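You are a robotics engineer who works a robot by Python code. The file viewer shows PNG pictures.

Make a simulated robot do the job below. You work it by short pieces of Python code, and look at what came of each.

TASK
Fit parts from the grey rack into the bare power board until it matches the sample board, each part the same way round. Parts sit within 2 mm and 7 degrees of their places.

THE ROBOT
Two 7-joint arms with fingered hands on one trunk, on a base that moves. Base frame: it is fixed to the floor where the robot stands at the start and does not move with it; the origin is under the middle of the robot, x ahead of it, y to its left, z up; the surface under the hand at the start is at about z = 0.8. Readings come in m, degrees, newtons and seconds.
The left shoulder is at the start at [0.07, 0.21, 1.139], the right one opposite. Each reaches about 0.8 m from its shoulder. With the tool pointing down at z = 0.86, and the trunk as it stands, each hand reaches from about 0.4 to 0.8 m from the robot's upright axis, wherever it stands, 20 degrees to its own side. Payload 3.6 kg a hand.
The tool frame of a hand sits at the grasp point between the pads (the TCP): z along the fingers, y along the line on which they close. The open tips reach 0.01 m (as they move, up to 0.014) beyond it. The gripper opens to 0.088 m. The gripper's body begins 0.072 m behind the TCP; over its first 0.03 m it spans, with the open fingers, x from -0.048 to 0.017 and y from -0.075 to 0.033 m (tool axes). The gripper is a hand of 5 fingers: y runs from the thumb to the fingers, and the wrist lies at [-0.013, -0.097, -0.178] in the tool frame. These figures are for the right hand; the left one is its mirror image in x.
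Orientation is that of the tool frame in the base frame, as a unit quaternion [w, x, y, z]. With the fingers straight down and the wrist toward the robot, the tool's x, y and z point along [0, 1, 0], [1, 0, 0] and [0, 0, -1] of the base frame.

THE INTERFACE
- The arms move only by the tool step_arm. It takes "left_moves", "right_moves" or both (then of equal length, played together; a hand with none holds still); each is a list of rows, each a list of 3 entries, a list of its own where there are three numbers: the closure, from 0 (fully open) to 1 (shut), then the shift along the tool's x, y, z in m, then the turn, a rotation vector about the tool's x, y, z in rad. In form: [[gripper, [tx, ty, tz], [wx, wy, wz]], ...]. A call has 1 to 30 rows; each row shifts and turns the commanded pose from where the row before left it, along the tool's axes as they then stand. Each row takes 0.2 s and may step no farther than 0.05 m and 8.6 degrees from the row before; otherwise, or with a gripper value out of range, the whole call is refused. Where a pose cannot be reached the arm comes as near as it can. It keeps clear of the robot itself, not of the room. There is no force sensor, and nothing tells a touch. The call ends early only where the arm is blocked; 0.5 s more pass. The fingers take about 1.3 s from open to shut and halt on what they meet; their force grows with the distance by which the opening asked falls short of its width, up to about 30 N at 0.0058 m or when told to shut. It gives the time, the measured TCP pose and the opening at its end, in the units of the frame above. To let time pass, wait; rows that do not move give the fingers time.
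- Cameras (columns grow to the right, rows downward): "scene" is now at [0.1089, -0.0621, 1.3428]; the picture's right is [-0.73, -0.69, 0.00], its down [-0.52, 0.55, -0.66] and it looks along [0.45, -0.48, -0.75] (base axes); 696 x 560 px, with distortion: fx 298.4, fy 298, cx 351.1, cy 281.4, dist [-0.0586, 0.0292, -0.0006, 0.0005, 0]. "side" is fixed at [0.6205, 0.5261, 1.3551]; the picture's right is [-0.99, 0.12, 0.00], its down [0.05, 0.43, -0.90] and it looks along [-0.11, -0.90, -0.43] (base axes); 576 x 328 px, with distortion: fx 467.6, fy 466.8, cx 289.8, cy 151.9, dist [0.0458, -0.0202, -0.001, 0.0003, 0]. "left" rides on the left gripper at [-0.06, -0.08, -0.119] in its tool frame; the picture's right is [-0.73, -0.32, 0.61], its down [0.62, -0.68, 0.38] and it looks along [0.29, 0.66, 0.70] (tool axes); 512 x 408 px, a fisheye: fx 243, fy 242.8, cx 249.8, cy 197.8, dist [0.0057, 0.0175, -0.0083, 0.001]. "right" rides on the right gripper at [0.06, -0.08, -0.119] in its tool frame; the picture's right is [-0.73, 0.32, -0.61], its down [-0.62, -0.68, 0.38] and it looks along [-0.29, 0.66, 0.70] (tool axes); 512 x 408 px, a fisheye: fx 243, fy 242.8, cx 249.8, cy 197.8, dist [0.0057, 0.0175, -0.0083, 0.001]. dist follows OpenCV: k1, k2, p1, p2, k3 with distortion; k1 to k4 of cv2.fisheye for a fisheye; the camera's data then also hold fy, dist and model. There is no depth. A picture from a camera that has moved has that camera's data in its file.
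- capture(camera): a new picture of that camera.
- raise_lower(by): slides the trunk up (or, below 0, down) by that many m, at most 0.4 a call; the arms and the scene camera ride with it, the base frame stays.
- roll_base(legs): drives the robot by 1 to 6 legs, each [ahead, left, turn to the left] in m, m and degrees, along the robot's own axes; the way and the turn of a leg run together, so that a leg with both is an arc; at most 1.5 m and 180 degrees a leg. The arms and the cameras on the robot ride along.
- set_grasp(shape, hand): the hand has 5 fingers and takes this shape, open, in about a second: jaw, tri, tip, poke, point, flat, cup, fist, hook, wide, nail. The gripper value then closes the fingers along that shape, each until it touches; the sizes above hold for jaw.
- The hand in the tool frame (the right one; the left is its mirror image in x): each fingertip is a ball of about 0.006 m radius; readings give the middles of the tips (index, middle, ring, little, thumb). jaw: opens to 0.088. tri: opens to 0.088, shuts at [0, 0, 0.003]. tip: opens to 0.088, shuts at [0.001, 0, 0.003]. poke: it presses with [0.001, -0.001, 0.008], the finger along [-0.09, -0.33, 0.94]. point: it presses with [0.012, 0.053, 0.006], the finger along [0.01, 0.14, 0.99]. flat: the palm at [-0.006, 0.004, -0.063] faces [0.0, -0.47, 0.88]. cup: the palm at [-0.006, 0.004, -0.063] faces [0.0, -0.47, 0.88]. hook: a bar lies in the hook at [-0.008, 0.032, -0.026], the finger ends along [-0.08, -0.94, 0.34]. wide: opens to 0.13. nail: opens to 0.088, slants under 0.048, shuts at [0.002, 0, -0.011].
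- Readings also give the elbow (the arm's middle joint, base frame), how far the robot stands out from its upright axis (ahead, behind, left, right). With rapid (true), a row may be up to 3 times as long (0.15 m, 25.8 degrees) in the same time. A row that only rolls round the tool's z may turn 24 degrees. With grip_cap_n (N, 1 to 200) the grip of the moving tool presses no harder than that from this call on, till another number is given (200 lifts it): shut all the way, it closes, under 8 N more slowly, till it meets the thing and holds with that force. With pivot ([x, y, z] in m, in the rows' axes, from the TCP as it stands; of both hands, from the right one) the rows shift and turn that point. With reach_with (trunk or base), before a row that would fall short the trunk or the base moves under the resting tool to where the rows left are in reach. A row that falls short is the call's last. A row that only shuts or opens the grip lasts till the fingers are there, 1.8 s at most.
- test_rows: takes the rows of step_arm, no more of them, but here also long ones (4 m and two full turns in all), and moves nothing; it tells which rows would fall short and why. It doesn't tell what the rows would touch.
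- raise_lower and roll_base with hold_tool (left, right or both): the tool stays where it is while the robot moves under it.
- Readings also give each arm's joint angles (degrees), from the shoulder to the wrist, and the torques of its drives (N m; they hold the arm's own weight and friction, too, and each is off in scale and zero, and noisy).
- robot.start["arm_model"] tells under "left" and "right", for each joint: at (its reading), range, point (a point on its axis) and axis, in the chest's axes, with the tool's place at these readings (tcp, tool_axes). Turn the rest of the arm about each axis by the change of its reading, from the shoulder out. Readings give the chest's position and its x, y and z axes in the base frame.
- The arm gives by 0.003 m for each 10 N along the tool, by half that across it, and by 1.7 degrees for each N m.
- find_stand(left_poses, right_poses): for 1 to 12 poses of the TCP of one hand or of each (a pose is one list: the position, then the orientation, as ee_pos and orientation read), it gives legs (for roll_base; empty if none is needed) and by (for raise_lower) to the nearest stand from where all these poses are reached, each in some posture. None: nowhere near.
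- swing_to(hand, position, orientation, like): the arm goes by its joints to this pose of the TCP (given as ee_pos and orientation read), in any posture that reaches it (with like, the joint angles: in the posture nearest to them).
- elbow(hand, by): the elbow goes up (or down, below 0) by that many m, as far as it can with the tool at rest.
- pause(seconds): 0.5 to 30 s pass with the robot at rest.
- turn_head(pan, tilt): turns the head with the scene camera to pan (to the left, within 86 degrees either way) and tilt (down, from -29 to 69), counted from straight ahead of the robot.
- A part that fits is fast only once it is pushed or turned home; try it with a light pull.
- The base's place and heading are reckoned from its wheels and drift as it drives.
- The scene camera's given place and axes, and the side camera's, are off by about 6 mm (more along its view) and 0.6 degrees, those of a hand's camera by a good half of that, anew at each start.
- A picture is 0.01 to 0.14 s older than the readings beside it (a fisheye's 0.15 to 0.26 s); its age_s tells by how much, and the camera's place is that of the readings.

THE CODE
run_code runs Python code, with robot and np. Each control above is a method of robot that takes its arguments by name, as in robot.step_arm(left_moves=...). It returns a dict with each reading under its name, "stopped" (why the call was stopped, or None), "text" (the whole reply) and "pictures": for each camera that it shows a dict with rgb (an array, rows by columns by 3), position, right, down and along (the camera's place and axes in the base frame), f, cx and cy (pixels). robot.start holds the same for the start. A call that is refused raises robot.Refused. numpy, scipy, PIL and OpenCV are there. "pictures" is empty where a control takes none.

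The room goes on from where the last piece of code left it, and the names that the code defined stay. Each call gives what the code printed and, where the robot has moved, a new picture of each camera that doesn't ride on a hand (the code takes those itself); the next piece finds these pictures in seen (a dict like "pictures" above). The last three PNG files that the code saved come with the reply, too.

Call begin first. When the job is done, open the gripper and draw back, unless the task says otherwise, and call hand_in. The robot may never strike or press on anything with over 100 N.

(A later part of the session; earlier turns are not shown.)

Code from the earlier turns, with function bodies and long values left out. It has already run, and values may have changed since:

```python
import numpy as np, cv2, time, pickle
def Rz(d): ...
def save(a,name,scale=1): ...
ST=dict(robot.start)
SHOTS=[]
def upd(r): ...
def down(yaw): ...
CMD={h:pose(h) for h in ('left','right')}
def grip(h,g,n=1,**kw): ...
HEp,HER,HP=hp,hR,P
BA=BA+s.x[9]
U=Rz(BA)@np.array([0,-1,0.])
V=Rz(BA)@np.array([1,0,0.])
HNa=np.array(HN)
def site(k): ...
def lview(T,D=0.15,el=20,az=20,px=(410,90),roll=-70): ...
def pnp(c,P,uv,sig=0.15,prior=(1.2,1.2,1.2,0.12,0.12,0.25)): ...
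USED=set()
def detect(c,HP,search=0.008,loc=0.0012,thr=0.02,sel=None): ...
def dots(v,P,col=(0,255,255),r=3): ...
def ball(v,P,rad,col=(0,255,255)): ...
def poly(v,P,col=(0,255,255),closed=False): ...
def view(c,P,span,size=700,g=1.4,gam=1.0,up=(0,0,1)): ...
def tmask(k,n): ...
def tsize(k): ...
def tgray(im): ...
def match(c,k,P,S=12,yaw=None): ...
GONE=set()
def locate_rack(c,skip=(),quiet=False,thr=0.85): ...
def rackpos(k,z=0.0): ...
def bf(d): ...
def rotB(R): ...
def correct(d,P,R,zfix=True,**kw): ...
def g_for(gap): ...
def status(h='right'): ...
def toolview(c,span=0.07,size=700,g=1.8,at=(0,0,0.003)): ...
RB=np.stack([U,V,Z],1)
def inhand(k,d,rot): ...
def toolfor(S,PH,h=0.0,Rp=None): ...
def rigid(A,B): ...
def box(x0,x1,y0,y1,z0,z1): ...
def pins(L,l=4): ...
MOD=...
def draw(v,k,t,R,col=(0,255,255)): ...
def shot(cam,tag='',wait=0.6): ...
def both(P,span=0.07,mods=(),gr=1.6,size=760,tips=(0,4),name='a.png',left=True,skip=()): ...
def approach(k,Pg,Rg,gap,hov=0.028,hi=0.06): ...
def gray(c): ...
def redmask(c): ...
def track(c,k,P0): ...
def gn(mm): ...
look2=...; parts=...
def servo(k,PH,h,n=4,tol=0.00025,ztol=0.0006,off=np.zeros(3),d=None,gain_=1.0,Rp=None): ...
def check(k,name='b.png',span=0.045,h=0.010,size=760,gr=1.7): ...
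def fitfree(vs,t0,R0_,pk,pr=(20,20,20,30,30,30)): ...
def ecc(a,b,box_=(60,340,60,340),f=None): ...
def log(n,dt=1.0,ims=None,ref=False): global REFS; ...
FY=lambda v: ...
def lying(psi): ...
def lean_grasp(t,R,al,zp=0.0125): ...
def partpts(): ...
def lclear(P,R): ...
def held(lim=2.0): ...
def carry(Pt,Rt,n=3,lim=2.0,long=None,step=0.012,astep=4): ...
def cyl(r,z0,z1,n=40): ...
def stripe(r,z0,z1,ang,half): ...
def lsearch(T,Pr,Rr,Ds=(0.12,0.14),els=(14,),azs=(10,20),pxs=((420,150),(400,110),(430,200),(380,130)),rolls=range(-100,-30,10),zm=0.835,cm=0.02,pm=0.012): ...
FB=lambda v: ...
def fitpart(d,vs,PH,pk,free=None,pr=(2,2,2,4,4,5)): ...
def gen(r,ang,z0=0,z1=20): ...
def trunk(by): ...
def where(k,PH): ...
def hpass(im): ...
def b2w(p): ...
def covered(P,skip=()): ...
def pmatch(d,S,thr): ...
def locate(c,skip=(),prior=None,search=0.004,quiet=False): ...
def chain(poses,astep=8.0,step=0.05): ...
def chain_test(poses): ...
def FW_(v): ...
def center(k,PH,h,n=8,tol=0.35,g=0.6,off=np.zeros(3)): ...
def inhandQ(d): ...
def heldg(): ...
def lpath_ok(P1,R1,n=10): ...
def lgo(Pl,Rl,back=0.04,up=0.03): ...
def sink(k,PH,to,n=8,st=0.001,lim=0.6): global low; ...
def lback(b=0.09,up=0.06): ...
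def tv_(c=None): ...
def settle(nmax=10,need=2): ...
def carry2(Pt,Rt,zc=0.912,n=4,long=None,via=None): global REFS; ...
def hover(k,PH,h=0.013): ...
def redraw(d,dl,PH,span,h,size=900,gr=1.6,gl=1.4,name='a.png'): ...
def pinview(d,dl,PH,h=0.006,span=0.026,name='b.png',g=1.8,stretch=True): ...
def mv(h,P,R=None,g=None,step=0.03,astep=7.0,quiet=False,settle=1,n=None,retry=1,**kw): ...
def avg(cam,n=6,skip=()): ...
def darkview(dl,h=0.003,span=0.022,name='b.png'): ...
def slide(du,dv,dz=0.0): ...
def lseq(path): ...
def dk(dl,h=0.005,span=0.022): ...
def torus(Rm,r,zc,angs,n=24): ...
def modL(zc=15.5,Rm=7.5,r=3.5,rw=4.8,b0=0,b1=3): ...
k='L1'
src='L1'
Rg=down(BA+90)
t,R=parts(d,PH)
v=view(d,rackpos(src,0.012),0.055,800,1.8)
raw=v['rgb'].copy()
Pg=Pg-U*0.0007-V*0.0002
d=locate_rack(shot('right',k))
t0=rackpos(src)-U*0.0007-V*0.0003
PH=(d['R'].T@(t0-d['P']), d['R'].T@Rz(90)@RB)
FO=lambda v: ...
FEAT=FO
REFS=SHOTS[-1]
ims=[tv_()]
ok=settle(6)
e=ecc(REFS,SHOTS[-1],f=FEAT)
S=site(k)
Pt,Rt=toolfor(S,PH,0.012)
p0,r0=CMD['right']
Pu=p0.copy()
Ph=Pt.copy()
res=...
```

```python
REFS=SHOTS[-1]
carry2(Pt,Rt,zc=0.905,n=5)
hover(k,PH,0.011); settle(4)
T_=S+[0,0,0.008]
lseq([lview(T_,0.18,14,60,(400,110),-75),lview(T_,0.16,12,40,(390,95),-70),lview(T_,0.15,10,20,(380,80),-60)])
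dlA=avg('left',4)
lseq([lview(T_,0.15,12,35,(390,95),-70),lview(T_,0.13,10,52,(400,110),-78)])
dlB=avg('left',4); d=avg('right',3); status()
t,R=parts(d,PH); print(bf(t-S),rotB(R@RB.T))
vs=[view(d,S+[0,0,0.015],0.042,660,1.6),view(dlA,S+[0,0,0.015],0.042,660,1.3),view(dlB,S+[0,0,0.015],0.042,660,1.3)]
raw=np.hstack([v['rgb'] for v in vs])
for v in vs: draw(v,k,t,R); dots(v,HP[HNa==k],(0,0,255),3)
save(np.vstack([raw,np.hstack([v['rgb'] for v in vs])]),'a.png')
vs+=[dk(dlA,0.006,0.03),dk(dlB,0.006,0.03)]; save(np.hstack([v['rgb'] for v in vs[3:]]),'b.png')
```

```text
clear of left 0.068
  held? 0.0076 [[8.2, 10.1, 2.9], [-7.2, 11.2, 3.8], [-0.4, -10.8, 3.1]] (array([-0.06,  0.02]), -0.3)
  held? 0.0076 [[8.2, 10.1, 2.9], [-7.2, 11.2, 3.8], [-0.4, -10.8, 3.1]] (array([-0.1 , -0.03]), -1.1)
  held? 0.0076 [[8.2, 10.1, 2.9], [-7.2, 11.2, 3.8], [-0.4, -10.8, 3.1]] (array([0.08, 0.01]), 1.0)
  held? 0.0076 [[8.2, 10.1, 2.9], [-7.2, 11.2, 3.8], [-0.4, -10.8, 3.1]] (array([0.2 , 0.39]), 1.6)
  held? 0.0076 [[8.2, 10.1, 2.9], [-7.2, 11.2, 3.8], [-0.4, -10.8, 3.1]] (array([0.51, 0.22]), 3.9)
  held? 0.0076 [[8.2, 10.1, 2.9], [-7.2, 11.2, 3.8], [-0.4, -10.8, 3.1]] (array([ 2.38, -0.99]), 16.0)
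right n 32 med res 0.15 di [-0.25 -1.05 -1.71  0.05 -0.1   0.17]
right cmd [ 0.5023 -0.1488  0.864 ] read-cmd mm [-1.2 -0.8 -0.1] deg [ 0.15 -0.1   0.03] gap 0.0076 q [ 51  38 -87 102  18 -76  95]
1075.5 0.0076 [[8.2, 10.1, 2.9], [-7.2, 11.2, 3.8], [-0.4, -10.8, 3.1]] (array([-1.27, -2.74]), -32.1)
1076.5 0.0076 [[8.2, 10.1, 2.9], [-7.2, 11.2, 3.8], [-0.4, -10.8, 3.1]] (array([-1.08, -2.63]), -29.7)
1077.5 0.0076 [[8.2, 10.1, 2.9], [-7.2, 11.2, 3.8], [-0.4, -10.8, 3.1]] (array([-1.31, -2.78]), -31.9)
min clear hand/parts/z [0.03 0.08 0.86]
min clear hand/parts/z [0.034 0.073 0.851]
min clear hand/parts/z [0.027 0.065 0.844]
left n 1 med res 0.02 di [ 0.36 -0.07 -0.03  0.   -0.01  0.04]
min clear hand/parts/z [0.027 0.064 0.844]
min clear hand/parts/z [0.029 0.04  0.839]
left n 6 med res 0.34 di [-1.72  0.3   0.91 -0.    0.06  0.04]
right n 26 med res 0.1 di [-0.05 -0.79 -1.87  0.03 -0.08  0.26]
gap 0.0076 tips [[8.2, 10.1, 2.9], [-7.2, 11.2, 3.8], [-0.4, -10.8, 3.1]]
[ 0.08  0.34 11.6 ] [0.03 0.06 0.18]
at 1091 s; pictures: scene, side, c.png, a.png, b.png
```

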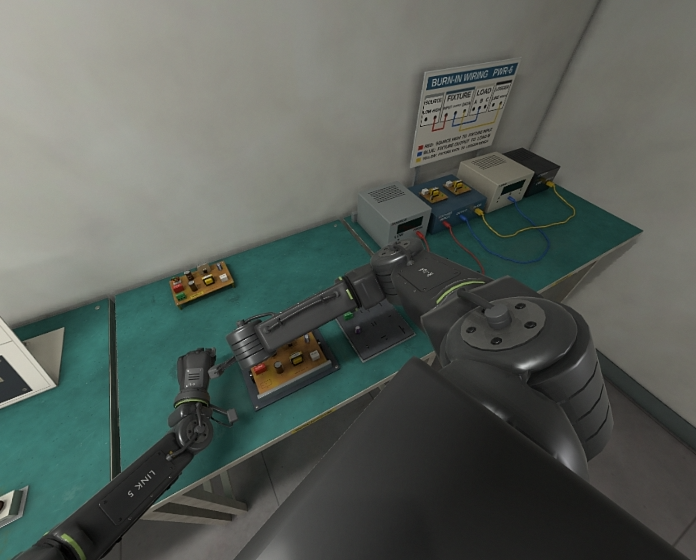

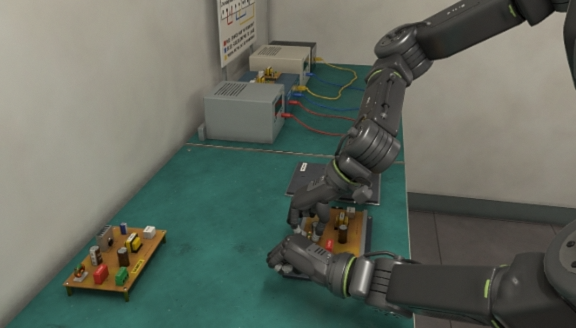

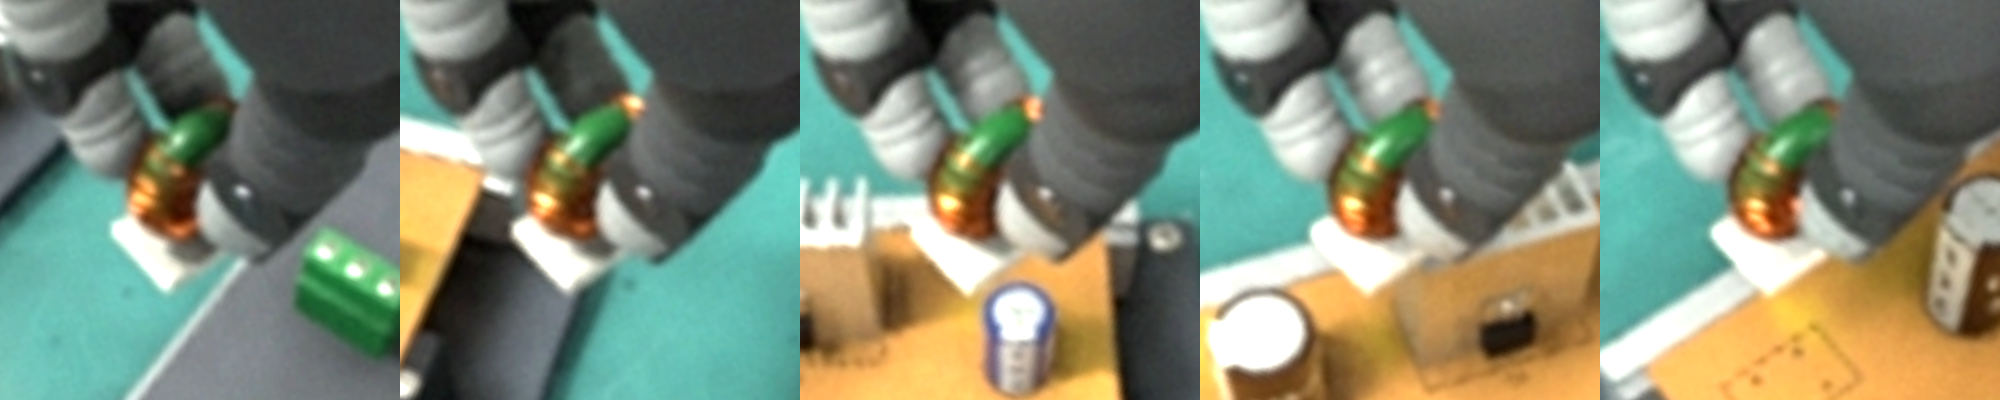

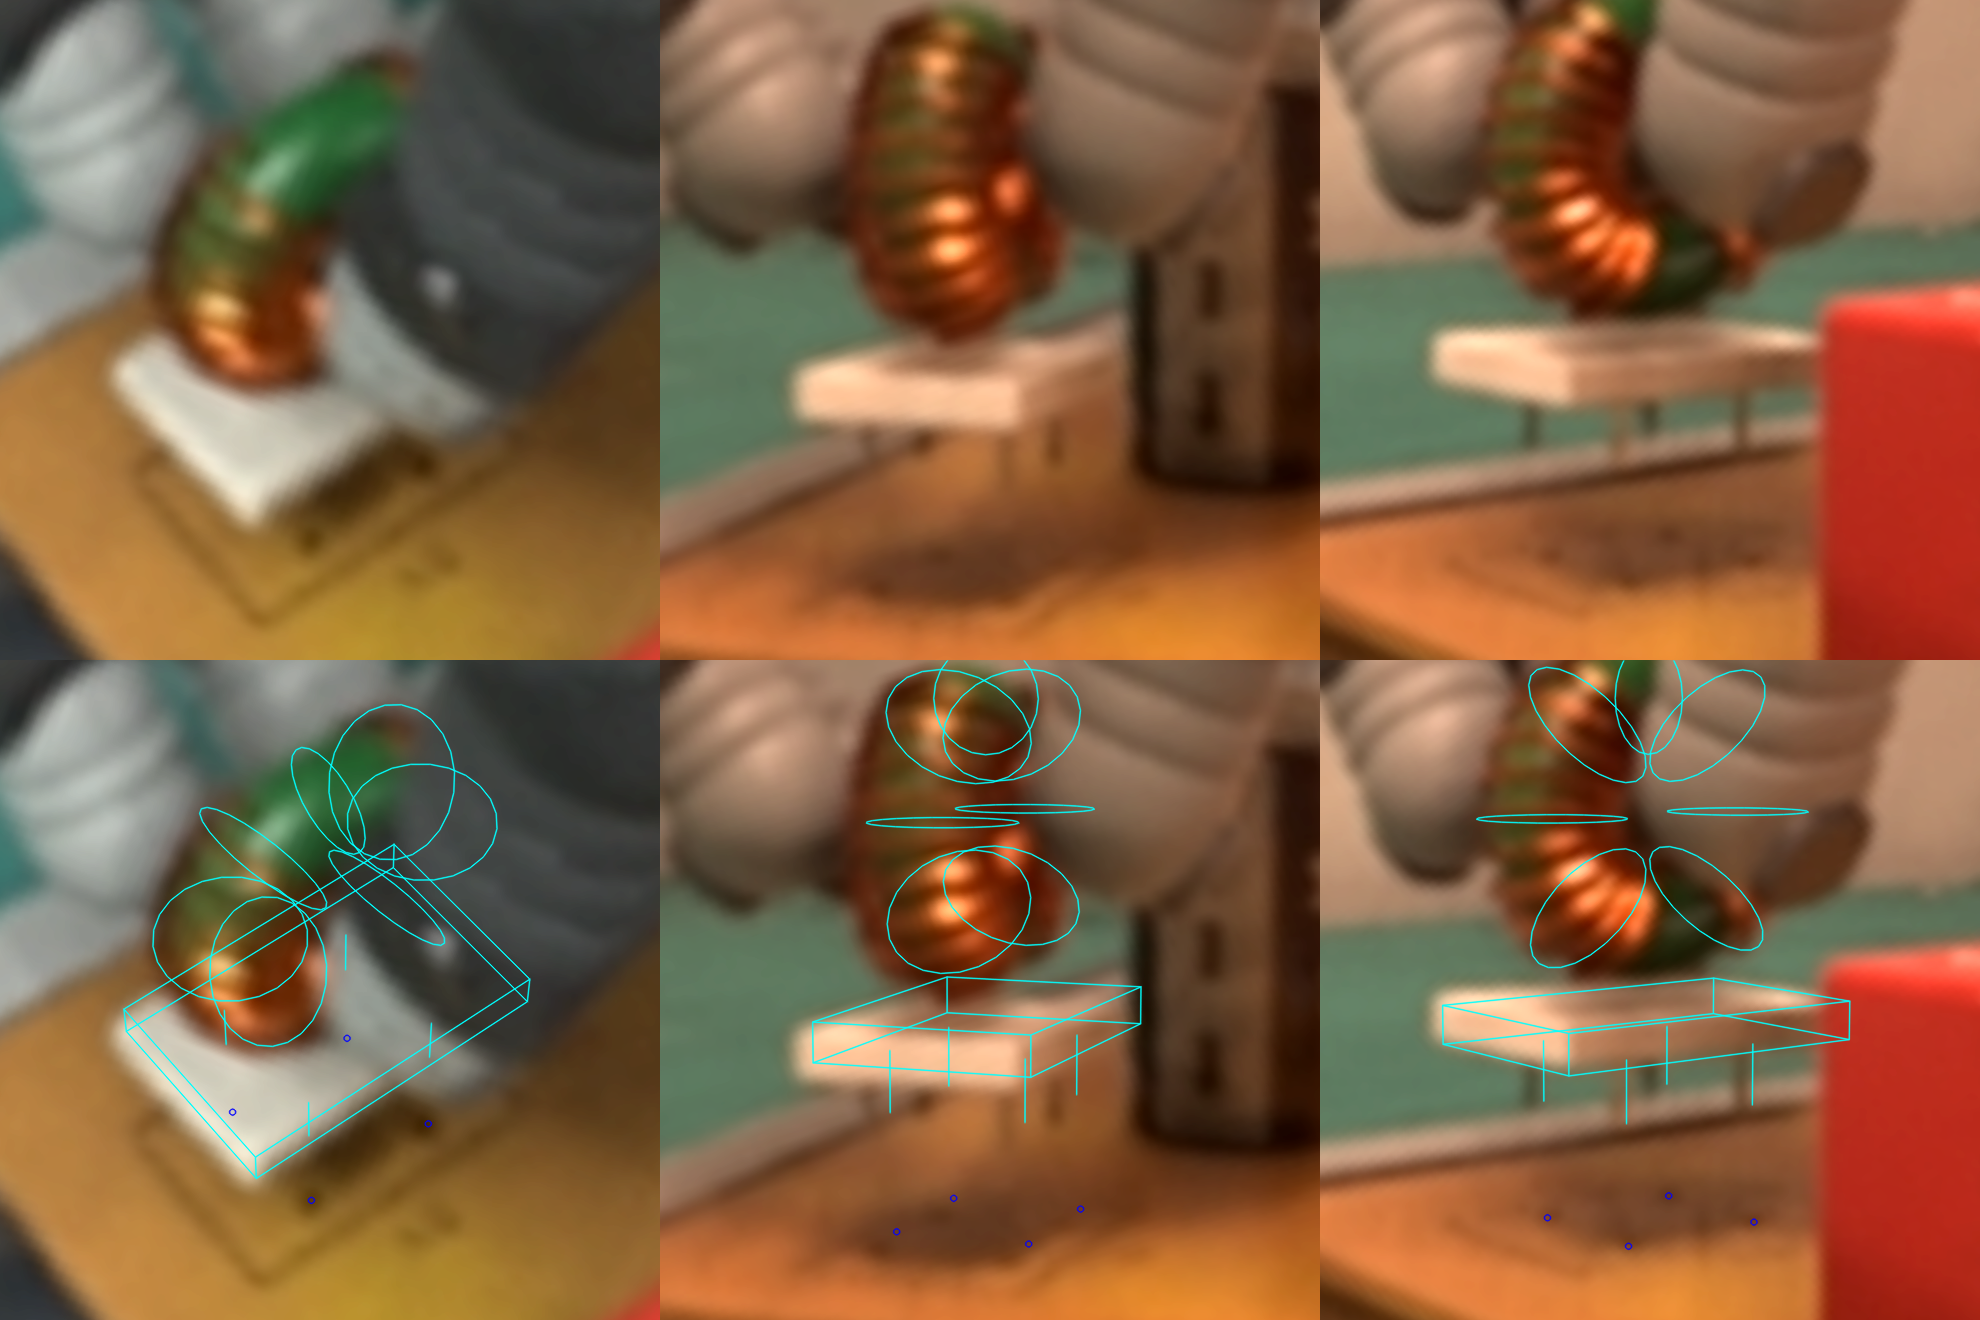

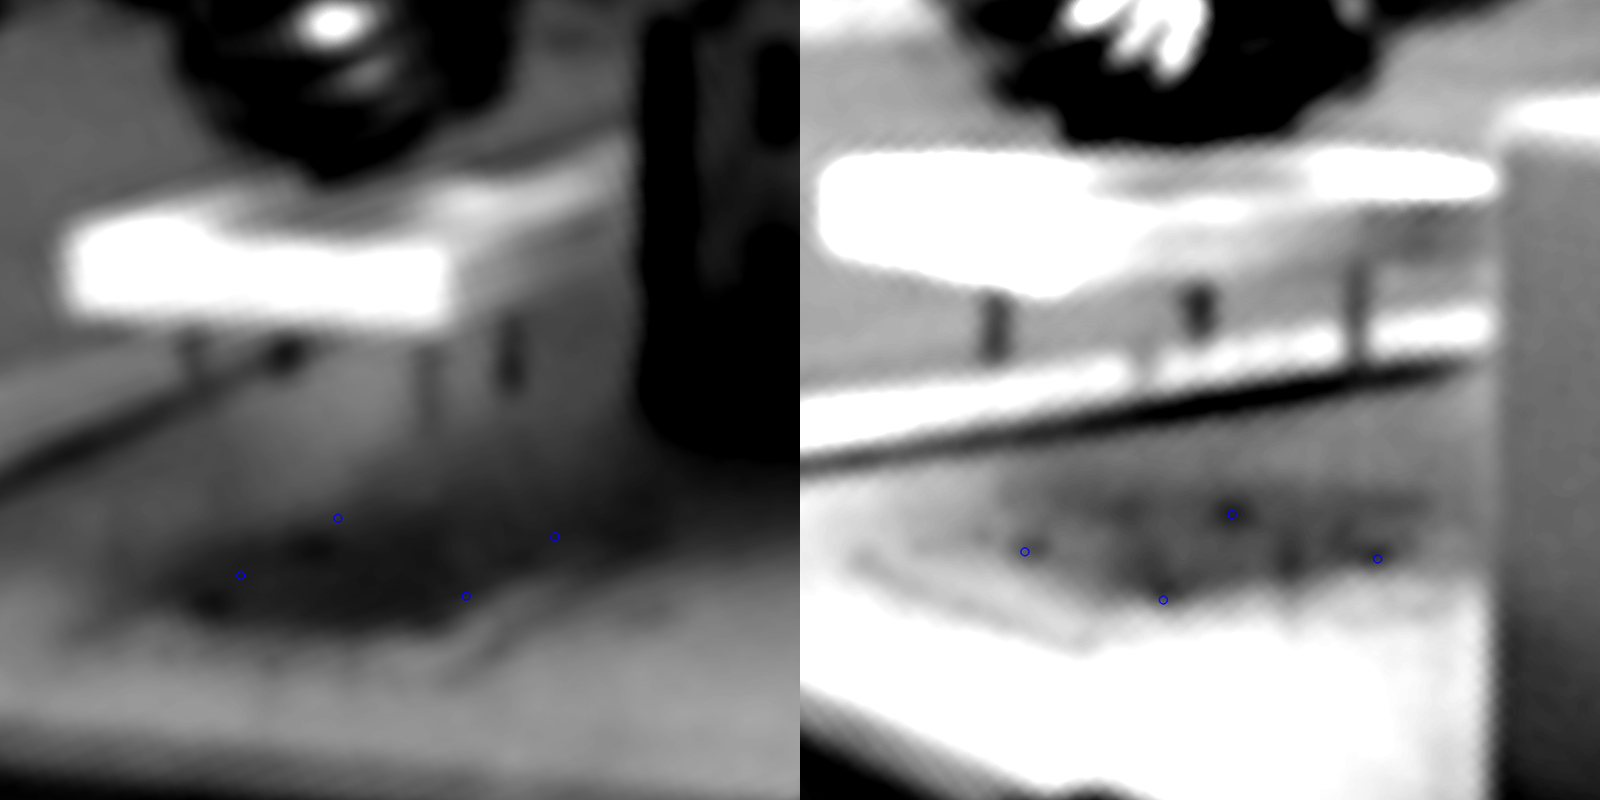

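```python
pk=[(0,(-11,-7,0),(251,528),5),(0,((-11,7,0),(-11,-7,0)),(135,412),4),(0,((-11,7,0),(-11,-7,0)),(225,504),4),(0,((-11,-7,0),(11,-7,0)),(350,460),5),(0,(-11,7,1.5),(109,378),6),
    (2,((-11,7,0),(-11,7,3)),(114,360),3),(2,(-11,-7,0),(250,406),4),(2,((-11,7,0),(-11,-7,0)),(130,380),3),(2,((-11,-7,0),(11,-7,0)),(400,385),4),
    (3,(-5,4.5,-4),(216,362),(6,14)),(3,(5,4.5,-4),(313,342),(6,14)),(3,(-5,-4.5,-4),(454,402),(6,14)),(3,(5,-4.5,-4),(536,365),(6,14)),
    (4,(-5,4.5,-4),(196,366),(3,8)),(4,(5,4.5,-4),(399,343),(3,8)),(4,(-5,-4.5,-4),(342,388),(3,12)),(4,(5,-4.5,-4),(558,368),(3,12))]
PH=fitpart(d,vs,PH,pk,pr=(2,2,3,3,3,5))
t,R=parts(d,PH); print(bf(t-S),rotB(R@RB.T))
v3=[view(x,S+[0,0,0.015],0.042,660,g_) for x,g_ in((d,1.6),(dlB,1.3))]
for v in v3: draw(v,k,t,R); dots(v,HP[HNa==k],(0,0,255),3)
save(np.hstack([v['rgb'] for v in v3]),'a.png')
FEAT=lambda v: v.astype(np.float32)[...,2]; TRK=(0.004,0,0.012)
d=servo(k,PH,0.008,n=1,tol=0.0003,d=d)
d,ok=center(k,PH,0.0055,n=10,tol=0.3,g=0.6)
dl=avg('left',3); t,R=parts(d,PH); v=dk(dl,0.003,0.028); raw=v['rgb'].copy(); draw(v,k,t,R); save(np.hstack([raw,v['rgb']]),'b.png')
```

```text
change [-1.02 -0.14  0.03 -1.1   2.55  2.61] sd [0.1  0.13 0.12 0.83 0.71 0.48] res [ 0.4 -0.6 -1.2 -1.3 -0.2  0.7 -1.3 -1.3 -1.3  0.3  1.6  2.3  1.5  0.9  0.4 -0.2  1.3 -1.2  0.5 -1.1 -0.9 -1.5  0.2 -1.1  0.8 -0.1 -1.3 -0.2]
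[-0.94  0.21 11.63] [-1.06  2.6   2.79]
 off [-0.94  0.21  3.63] [-1.06  2.6   2.79] n 26 gap 0.0076
 off [0.34 0.3  0.27] [ 0.16 -0.09 -0.09] n 28 gap 0.0076
 at [0.26 0.31 8.34] [ 0.15 -0.07 -0.09] n 27 gap 0.0076
 at [-0.01  0.51  6.32] [ 0.09 -0.08 -0.11] n 26 gap 0.0076
 at [0.02 0.54 6.41] [ 0.1  -0.07 -0.13] n 26 gap 0.0076
 at [ 0.08 -0.67  5.49] [ 0.12 -0.06 -0.07] n 26 gap 0.0076
 at [ 0.09 -0.61  5.54] [ 0.14 -0.1  -0.07] n 26 gap 0.0076
 at [0.07 0.45 4.91] [ 0.07 -0.05 -0.07] n 27 gap 0.0076
 at [0.13 0.47 4.91] [ 0.09 -0.09 -0.1 ] n 26 gap 0.0076
 at [ 0.33 -0.69  5.92] [ 0.16 -0.16 -0.06] n 27 gap 0.0076
 at [ 0.34 -0.67  5.89] [ 0.16 -0.17 -0.07] n 27 gap 0.0076
 at [-0.39  0.94  6.03] [ 0.18 -0.13 -0.07] n 26 gap 0.0076
left n 4 med res 0.18 di [-1.23 -1.05  0.68 -0.02 -0.04 -0.02]
at 1105 s; pictures: scene, side, a.png, b.png
```

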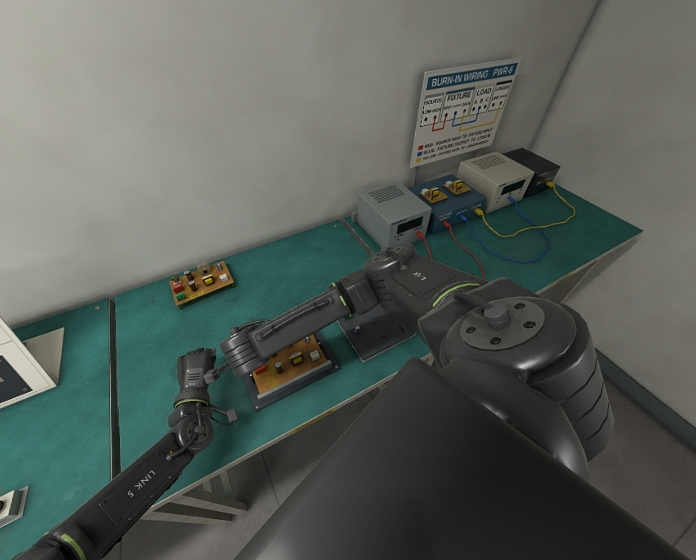

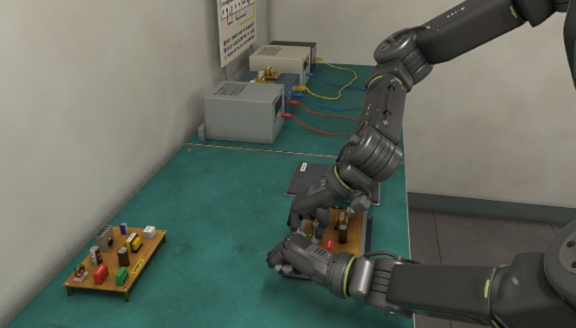

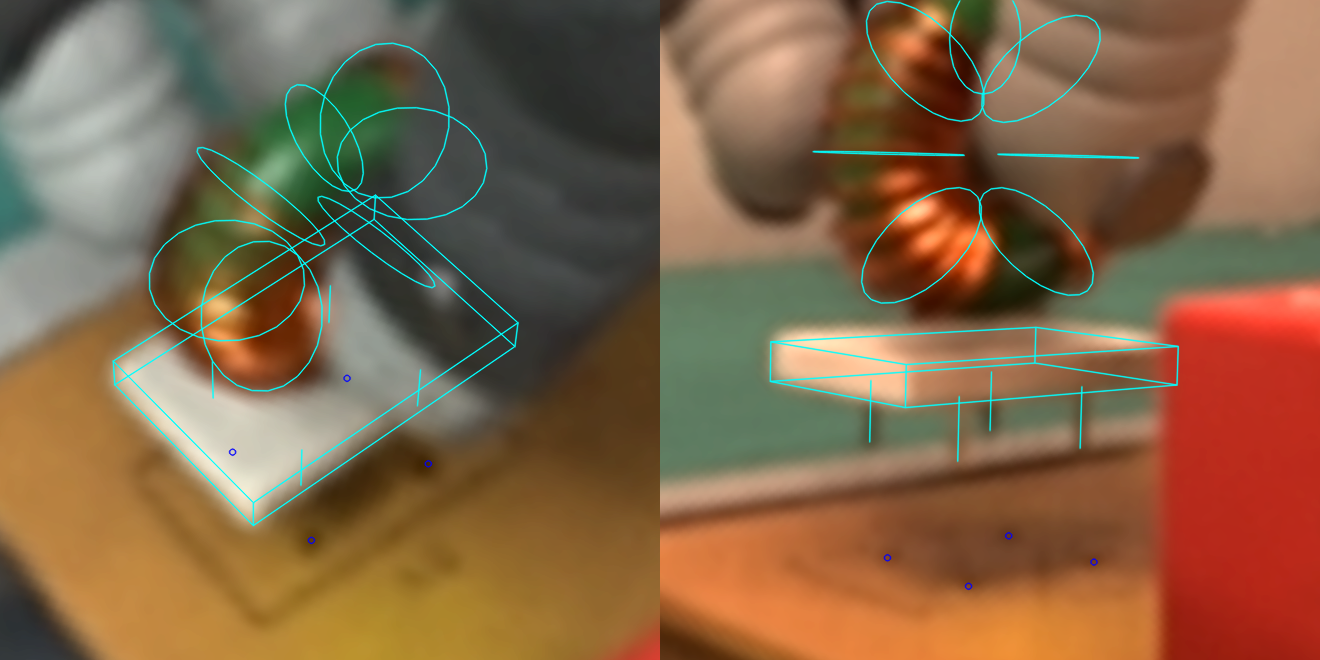

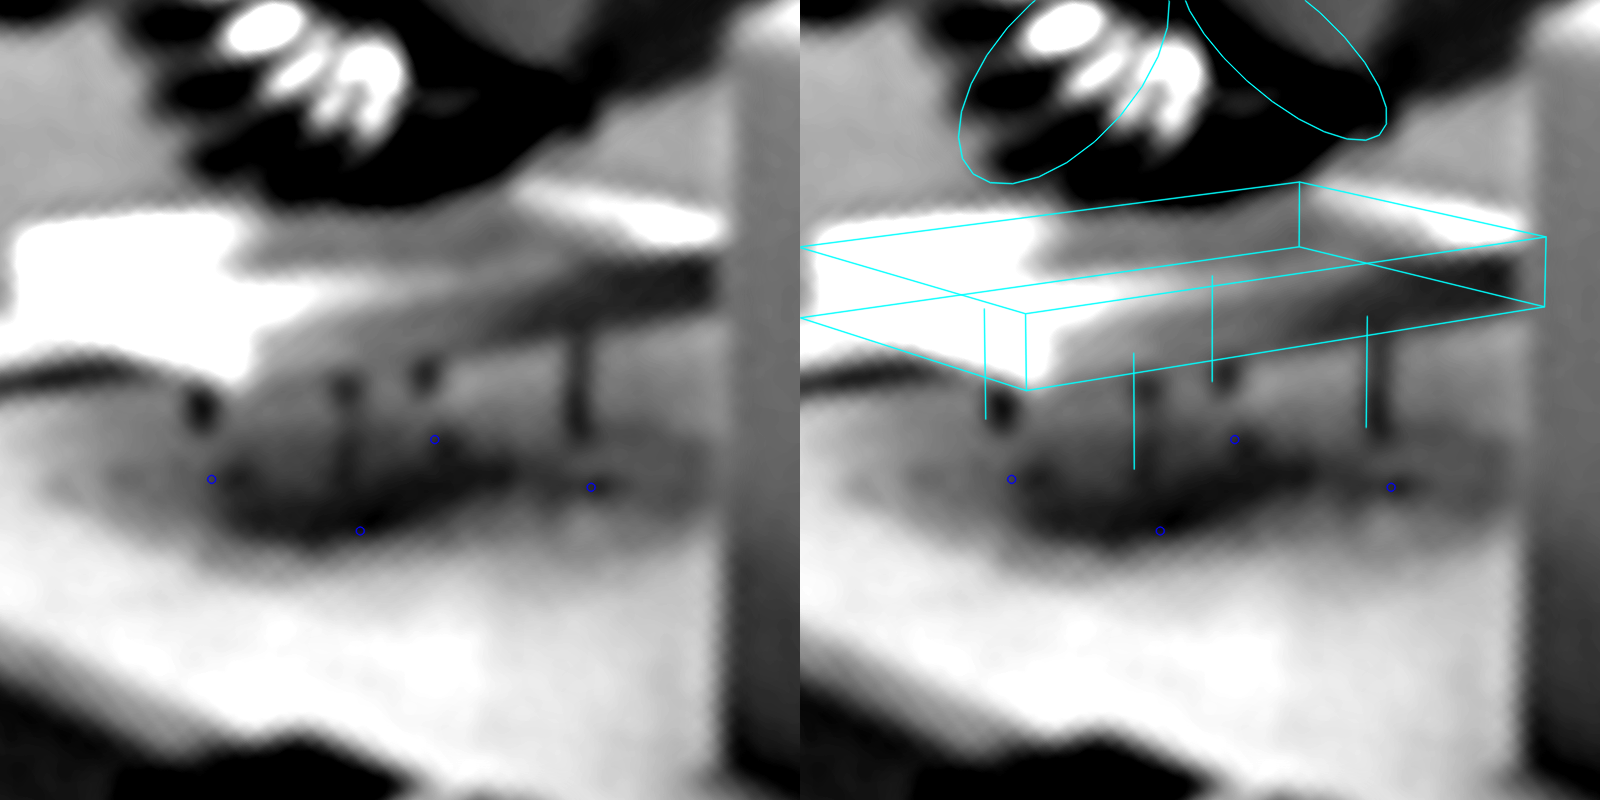

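```python
def center2(k,PH,h,n=6,tol=0.28,g=0.9,off=np.zeros(3),up=0.003):
    for i in range(n):
        d=locate(shot('right',k),skip=(k,),quiet=True); t,R=parts(d,PH); e=t-(site(k)+off+[0,0,h])
        print(' at',bf(t-site(k)),rotB(R@RB.T),'n',len(d['res']),'gap',ST['right_finger_gap'])
        if np.hypot(e[0],e[1])*1e3<tol and abs(e[2])<0.0007: return d,True
        if i==n-1: break
        P=CMD['right'][0]-(0.5 if i==0 else g)*e
        mv('right',P+[0,0,up],CMD['right'][1],quiet=True,step=0.003,settle=0)
        mv('right',P,CMD['right'][1],quiet=True,step=0.001)
    return d,False
d,ok=center2(k,PH,0.0052,n=7,g=0.7)
dl=avg('left',3); t,R=parts(d,PH); v=dk(dl,0.003,0.028); raw=v['rgb'].copy(); draw(v,k,t,R); save(np.hstack([raw,v['rgb']]),'b.png')
```

```text
at [-0.4   0.92  6.09] [ 0.15 -0.11 -0.07] n 27 gap 0.0076
 at [ 0.14 -0.07  4.98] [ 0.07 -0.11 -0.09] n 27 gap 0.0076
left n 3 med res 0.37 di [-1.8   0.96  1.12 -0.02  0.06 -0.  ]
at 1109 s; pictures: scene, side, b.png
```

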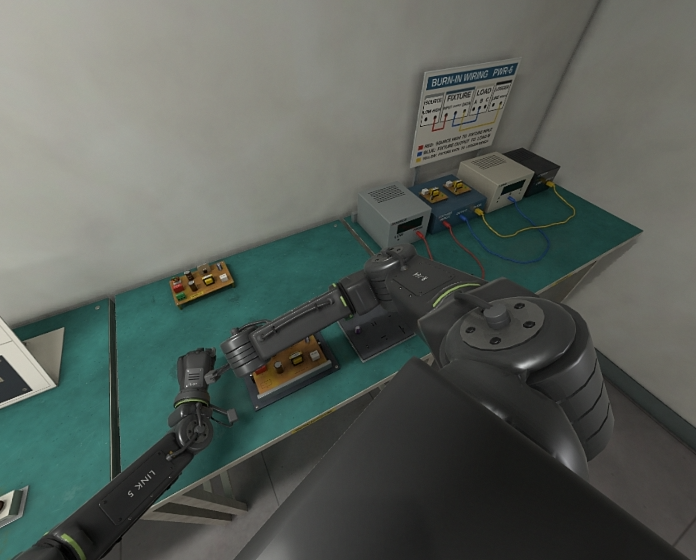

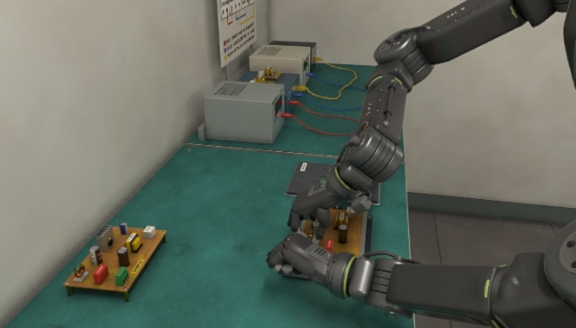

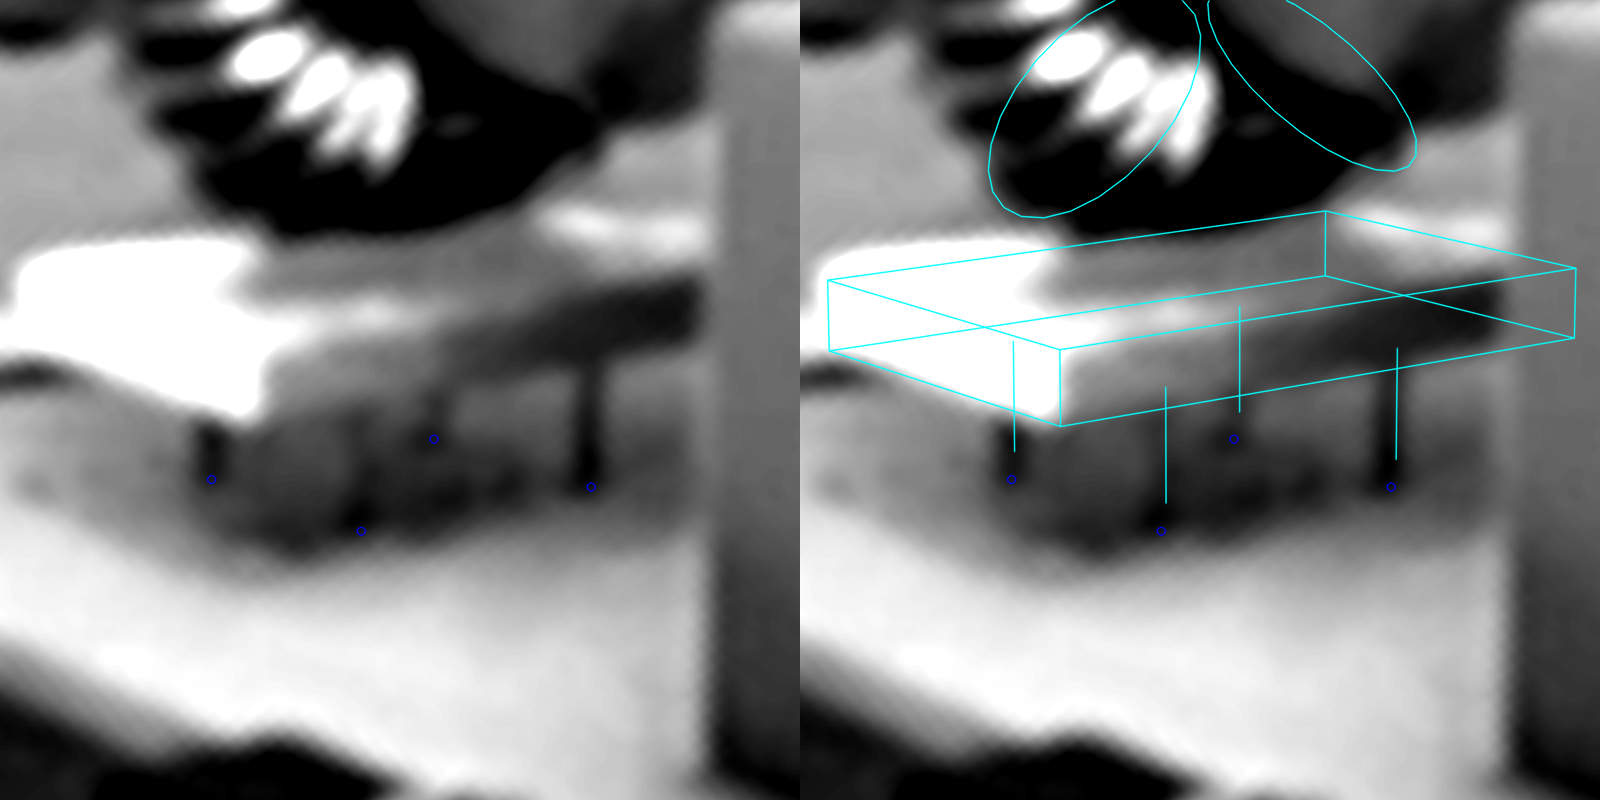

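```python
REFS=d; low=0
d,e=sink(k,PH,2.6,n=4,lim=0.3)
d,dl,vs=look2(k,PH,span=0.042,h=0.012,size=700,gr=1.6,gl=1.3)
```

```text
part [-0.16  0.1   4.08] [ 0.08 -0.17 -0.12] n 26 gap 0.0076 slip (array([-0.  , -0.03]), 0.1)
 part [ 0.33 -0.17  3.43] [ 0.07 -0.11 -0.09] n 27 gap 0.0076 slip (array([-0.03, -0.06]), 0.5)
 part [0.19 0.11 2.2 ] [ 0.18 -0.22 -0.1 ] n 27 gap 0.0076 slip (array([-0.03, -0.08]), 0.6)
right n 25 med res 0.11 di [-0.37 -1.37 -1.46 -0.07 -0.13  0.2 ]
left n 1 med res 0.27 di [ 0.92  1.44 -0.07  0.03 -0.02 -0.03]
part at [0.31 0.14 2.05] rot [ 0.14 -0.2  -0.12] gap 0.0076
at 1114 s; pictures: scene, side, a.png
```

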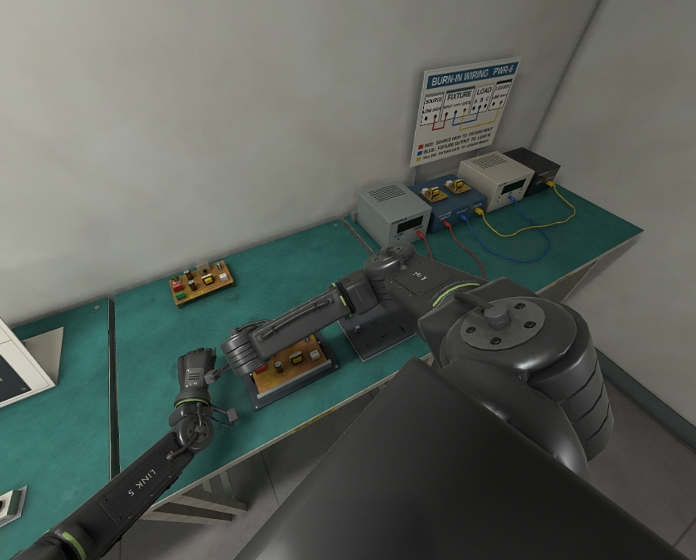

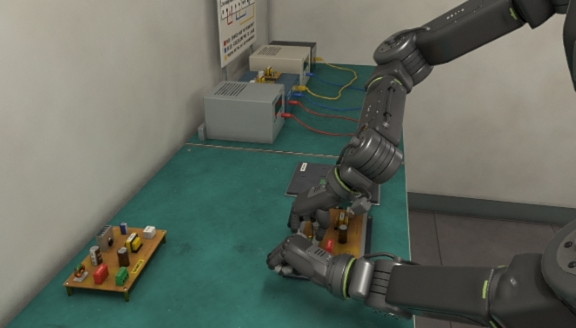

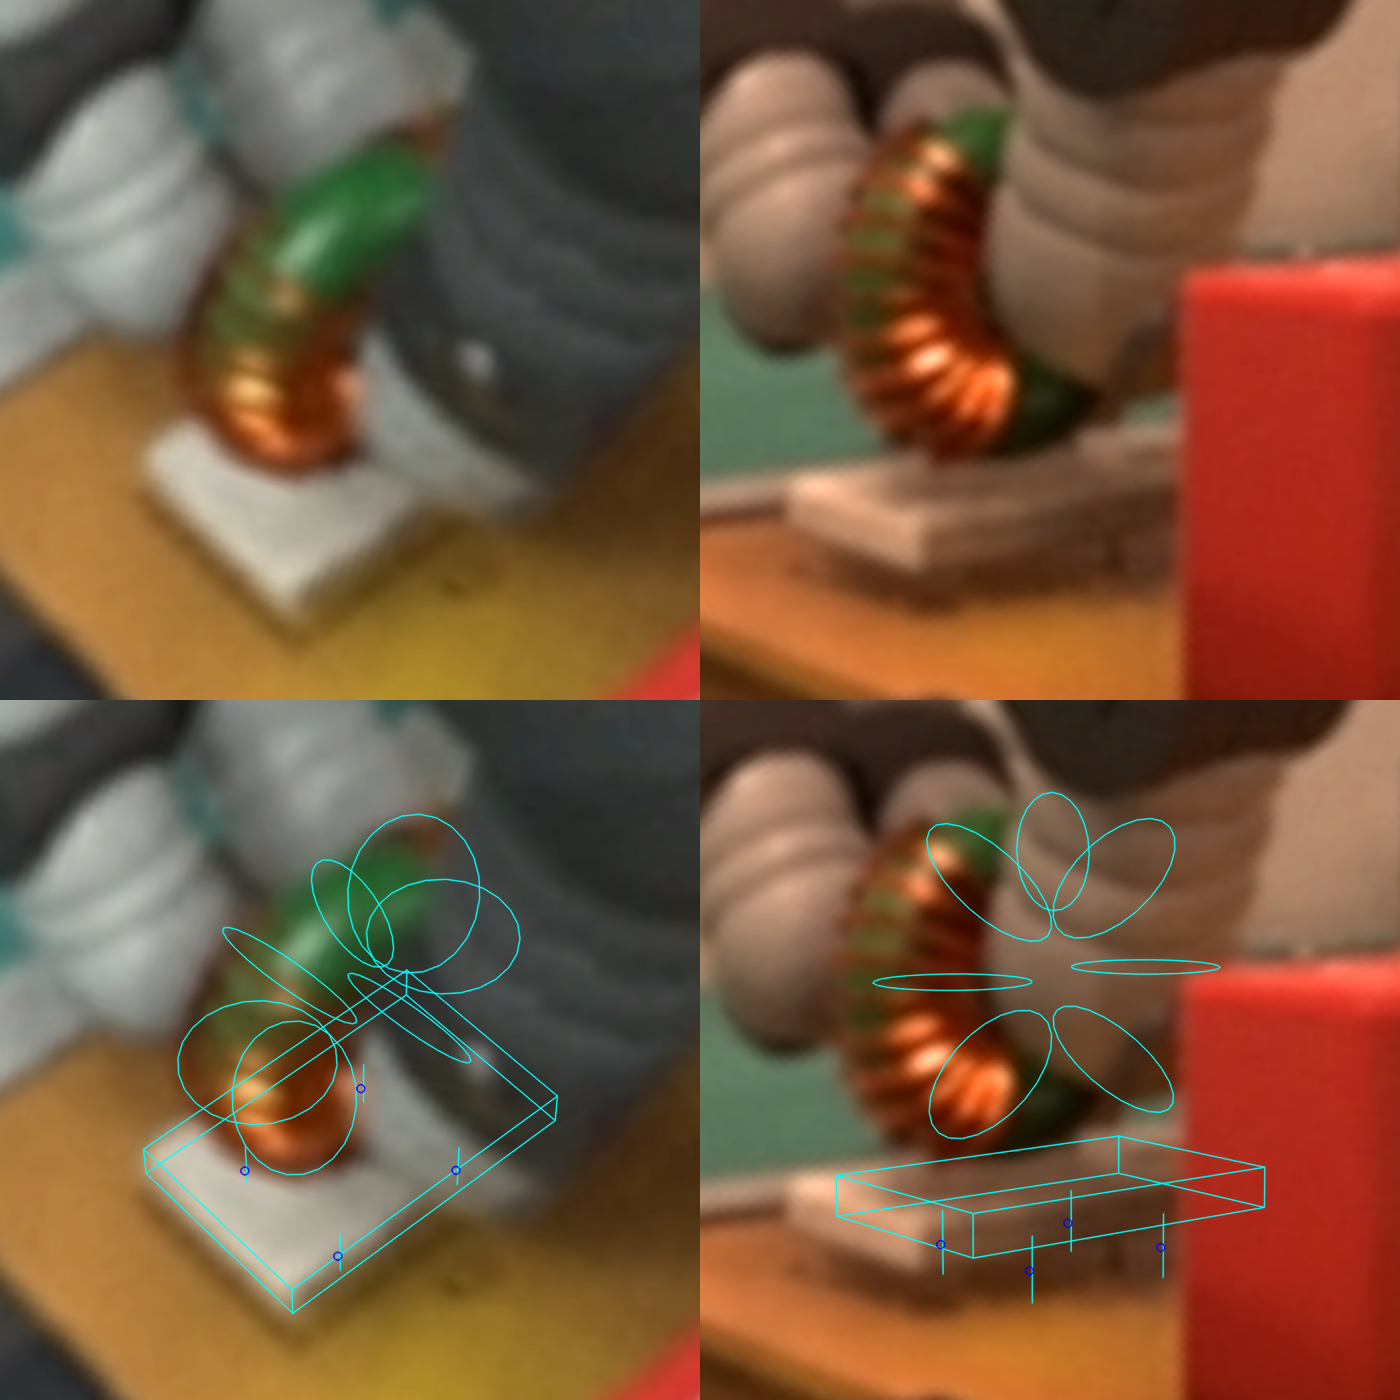

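```python
d,e=sink(k,PH,-0.5,n=5,lim=0.45)
print(low)
d,dl,vs=look2(k,PH,span=0.042,h=0.012,size=700,gr=1.6,gl=1.3,model=False)
```

```text
part [0.2  0.13 0.85] [ 0.15 -0.2  -0.11] n 26 gap 0.0076 slip (array([-0.01, -0.1 ]), 0.6)
 part [ 0.65 -0.16  0.2 ] [ 0.11 -0.23 -0.09] n 26 gap 0.0076 slip (array([-0.04, -0.11]), 0.7)
 part [ 0.17  0.06 -0.39] [ 0.09 -0.16 -0.08] n 26 gap 0.0076 slip (array([ 0.04, -0.3 ]), 0.5)
 part [-0.01  0.14 -1.76] [ 0.15 -0.13 -0.11] n 26 gap 0.0076 slip (array([ 0.06, -1.01]), 1.3)
0.007
right n 26 med res 0.12 di [-0.45 -0.77 -1.38  0.01 -0.09  0.21]
no marks
part at [ 0.34  0.02 -1.82] rot [ 0.09 -0.14 -0.1 ] gap 0.0076
at 1120 s; pictures: scene, side, a.png
```

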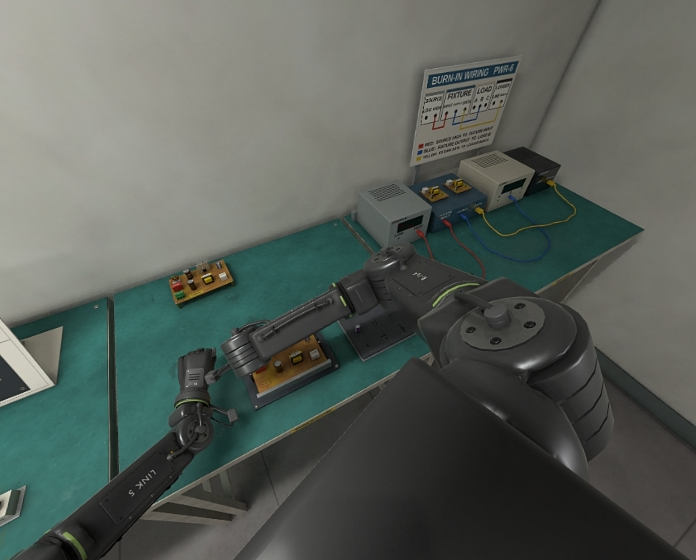

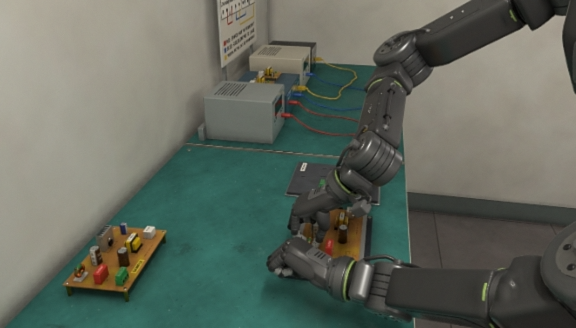

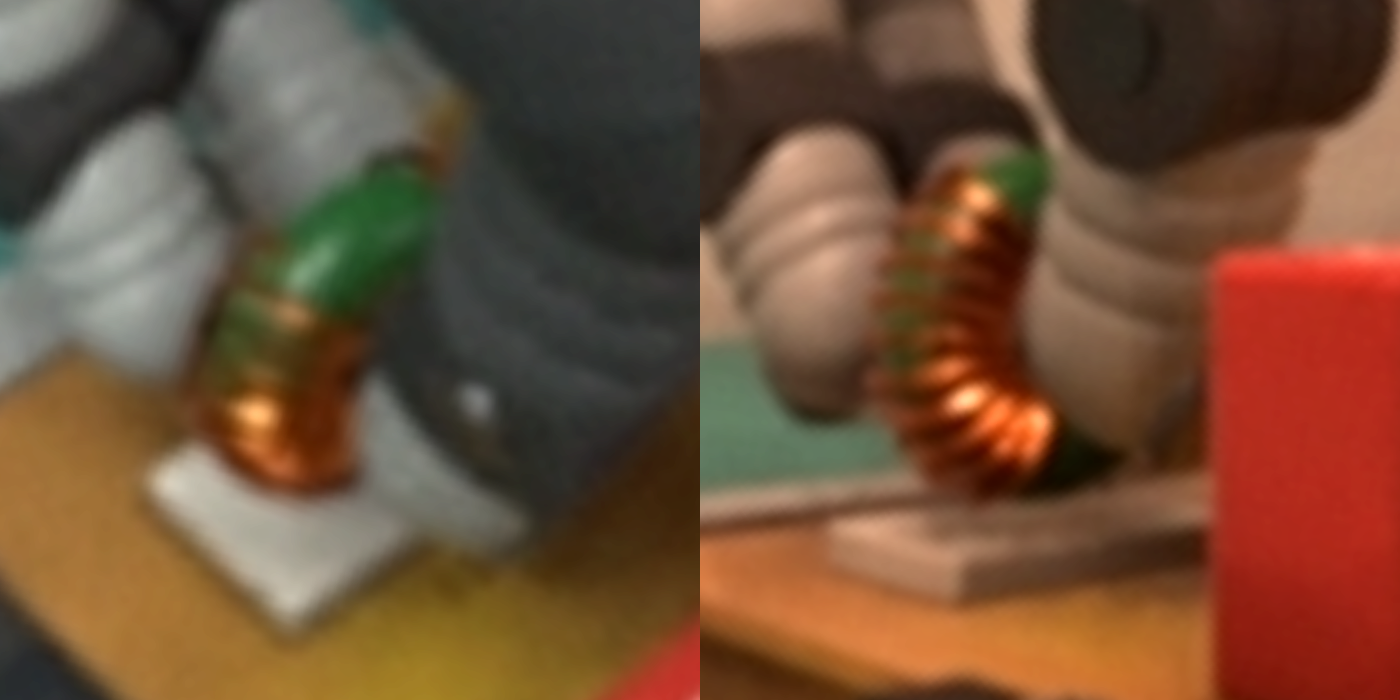

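```python
grip('right',gn(16),2)
mv('right',CMD['right'][0]+[0,0,0.028],CMD['right'][1],step=0.005,quiet=True)
trunk(low); low=0
d,dl,vs=check(k,span=0.045,h=0.012,gr=1.5)
USED.add(k)
```

```text
right n 25 med res 0.12 di [-0.48 -1.05 -1.86  0.02 -0.07  0.23]
left n 2 med res 0.02 di [-1.25 -0.6   0.56 -0.02  0.04 -0.01]
at 1125 s; pictures: scene, side, b.png
```

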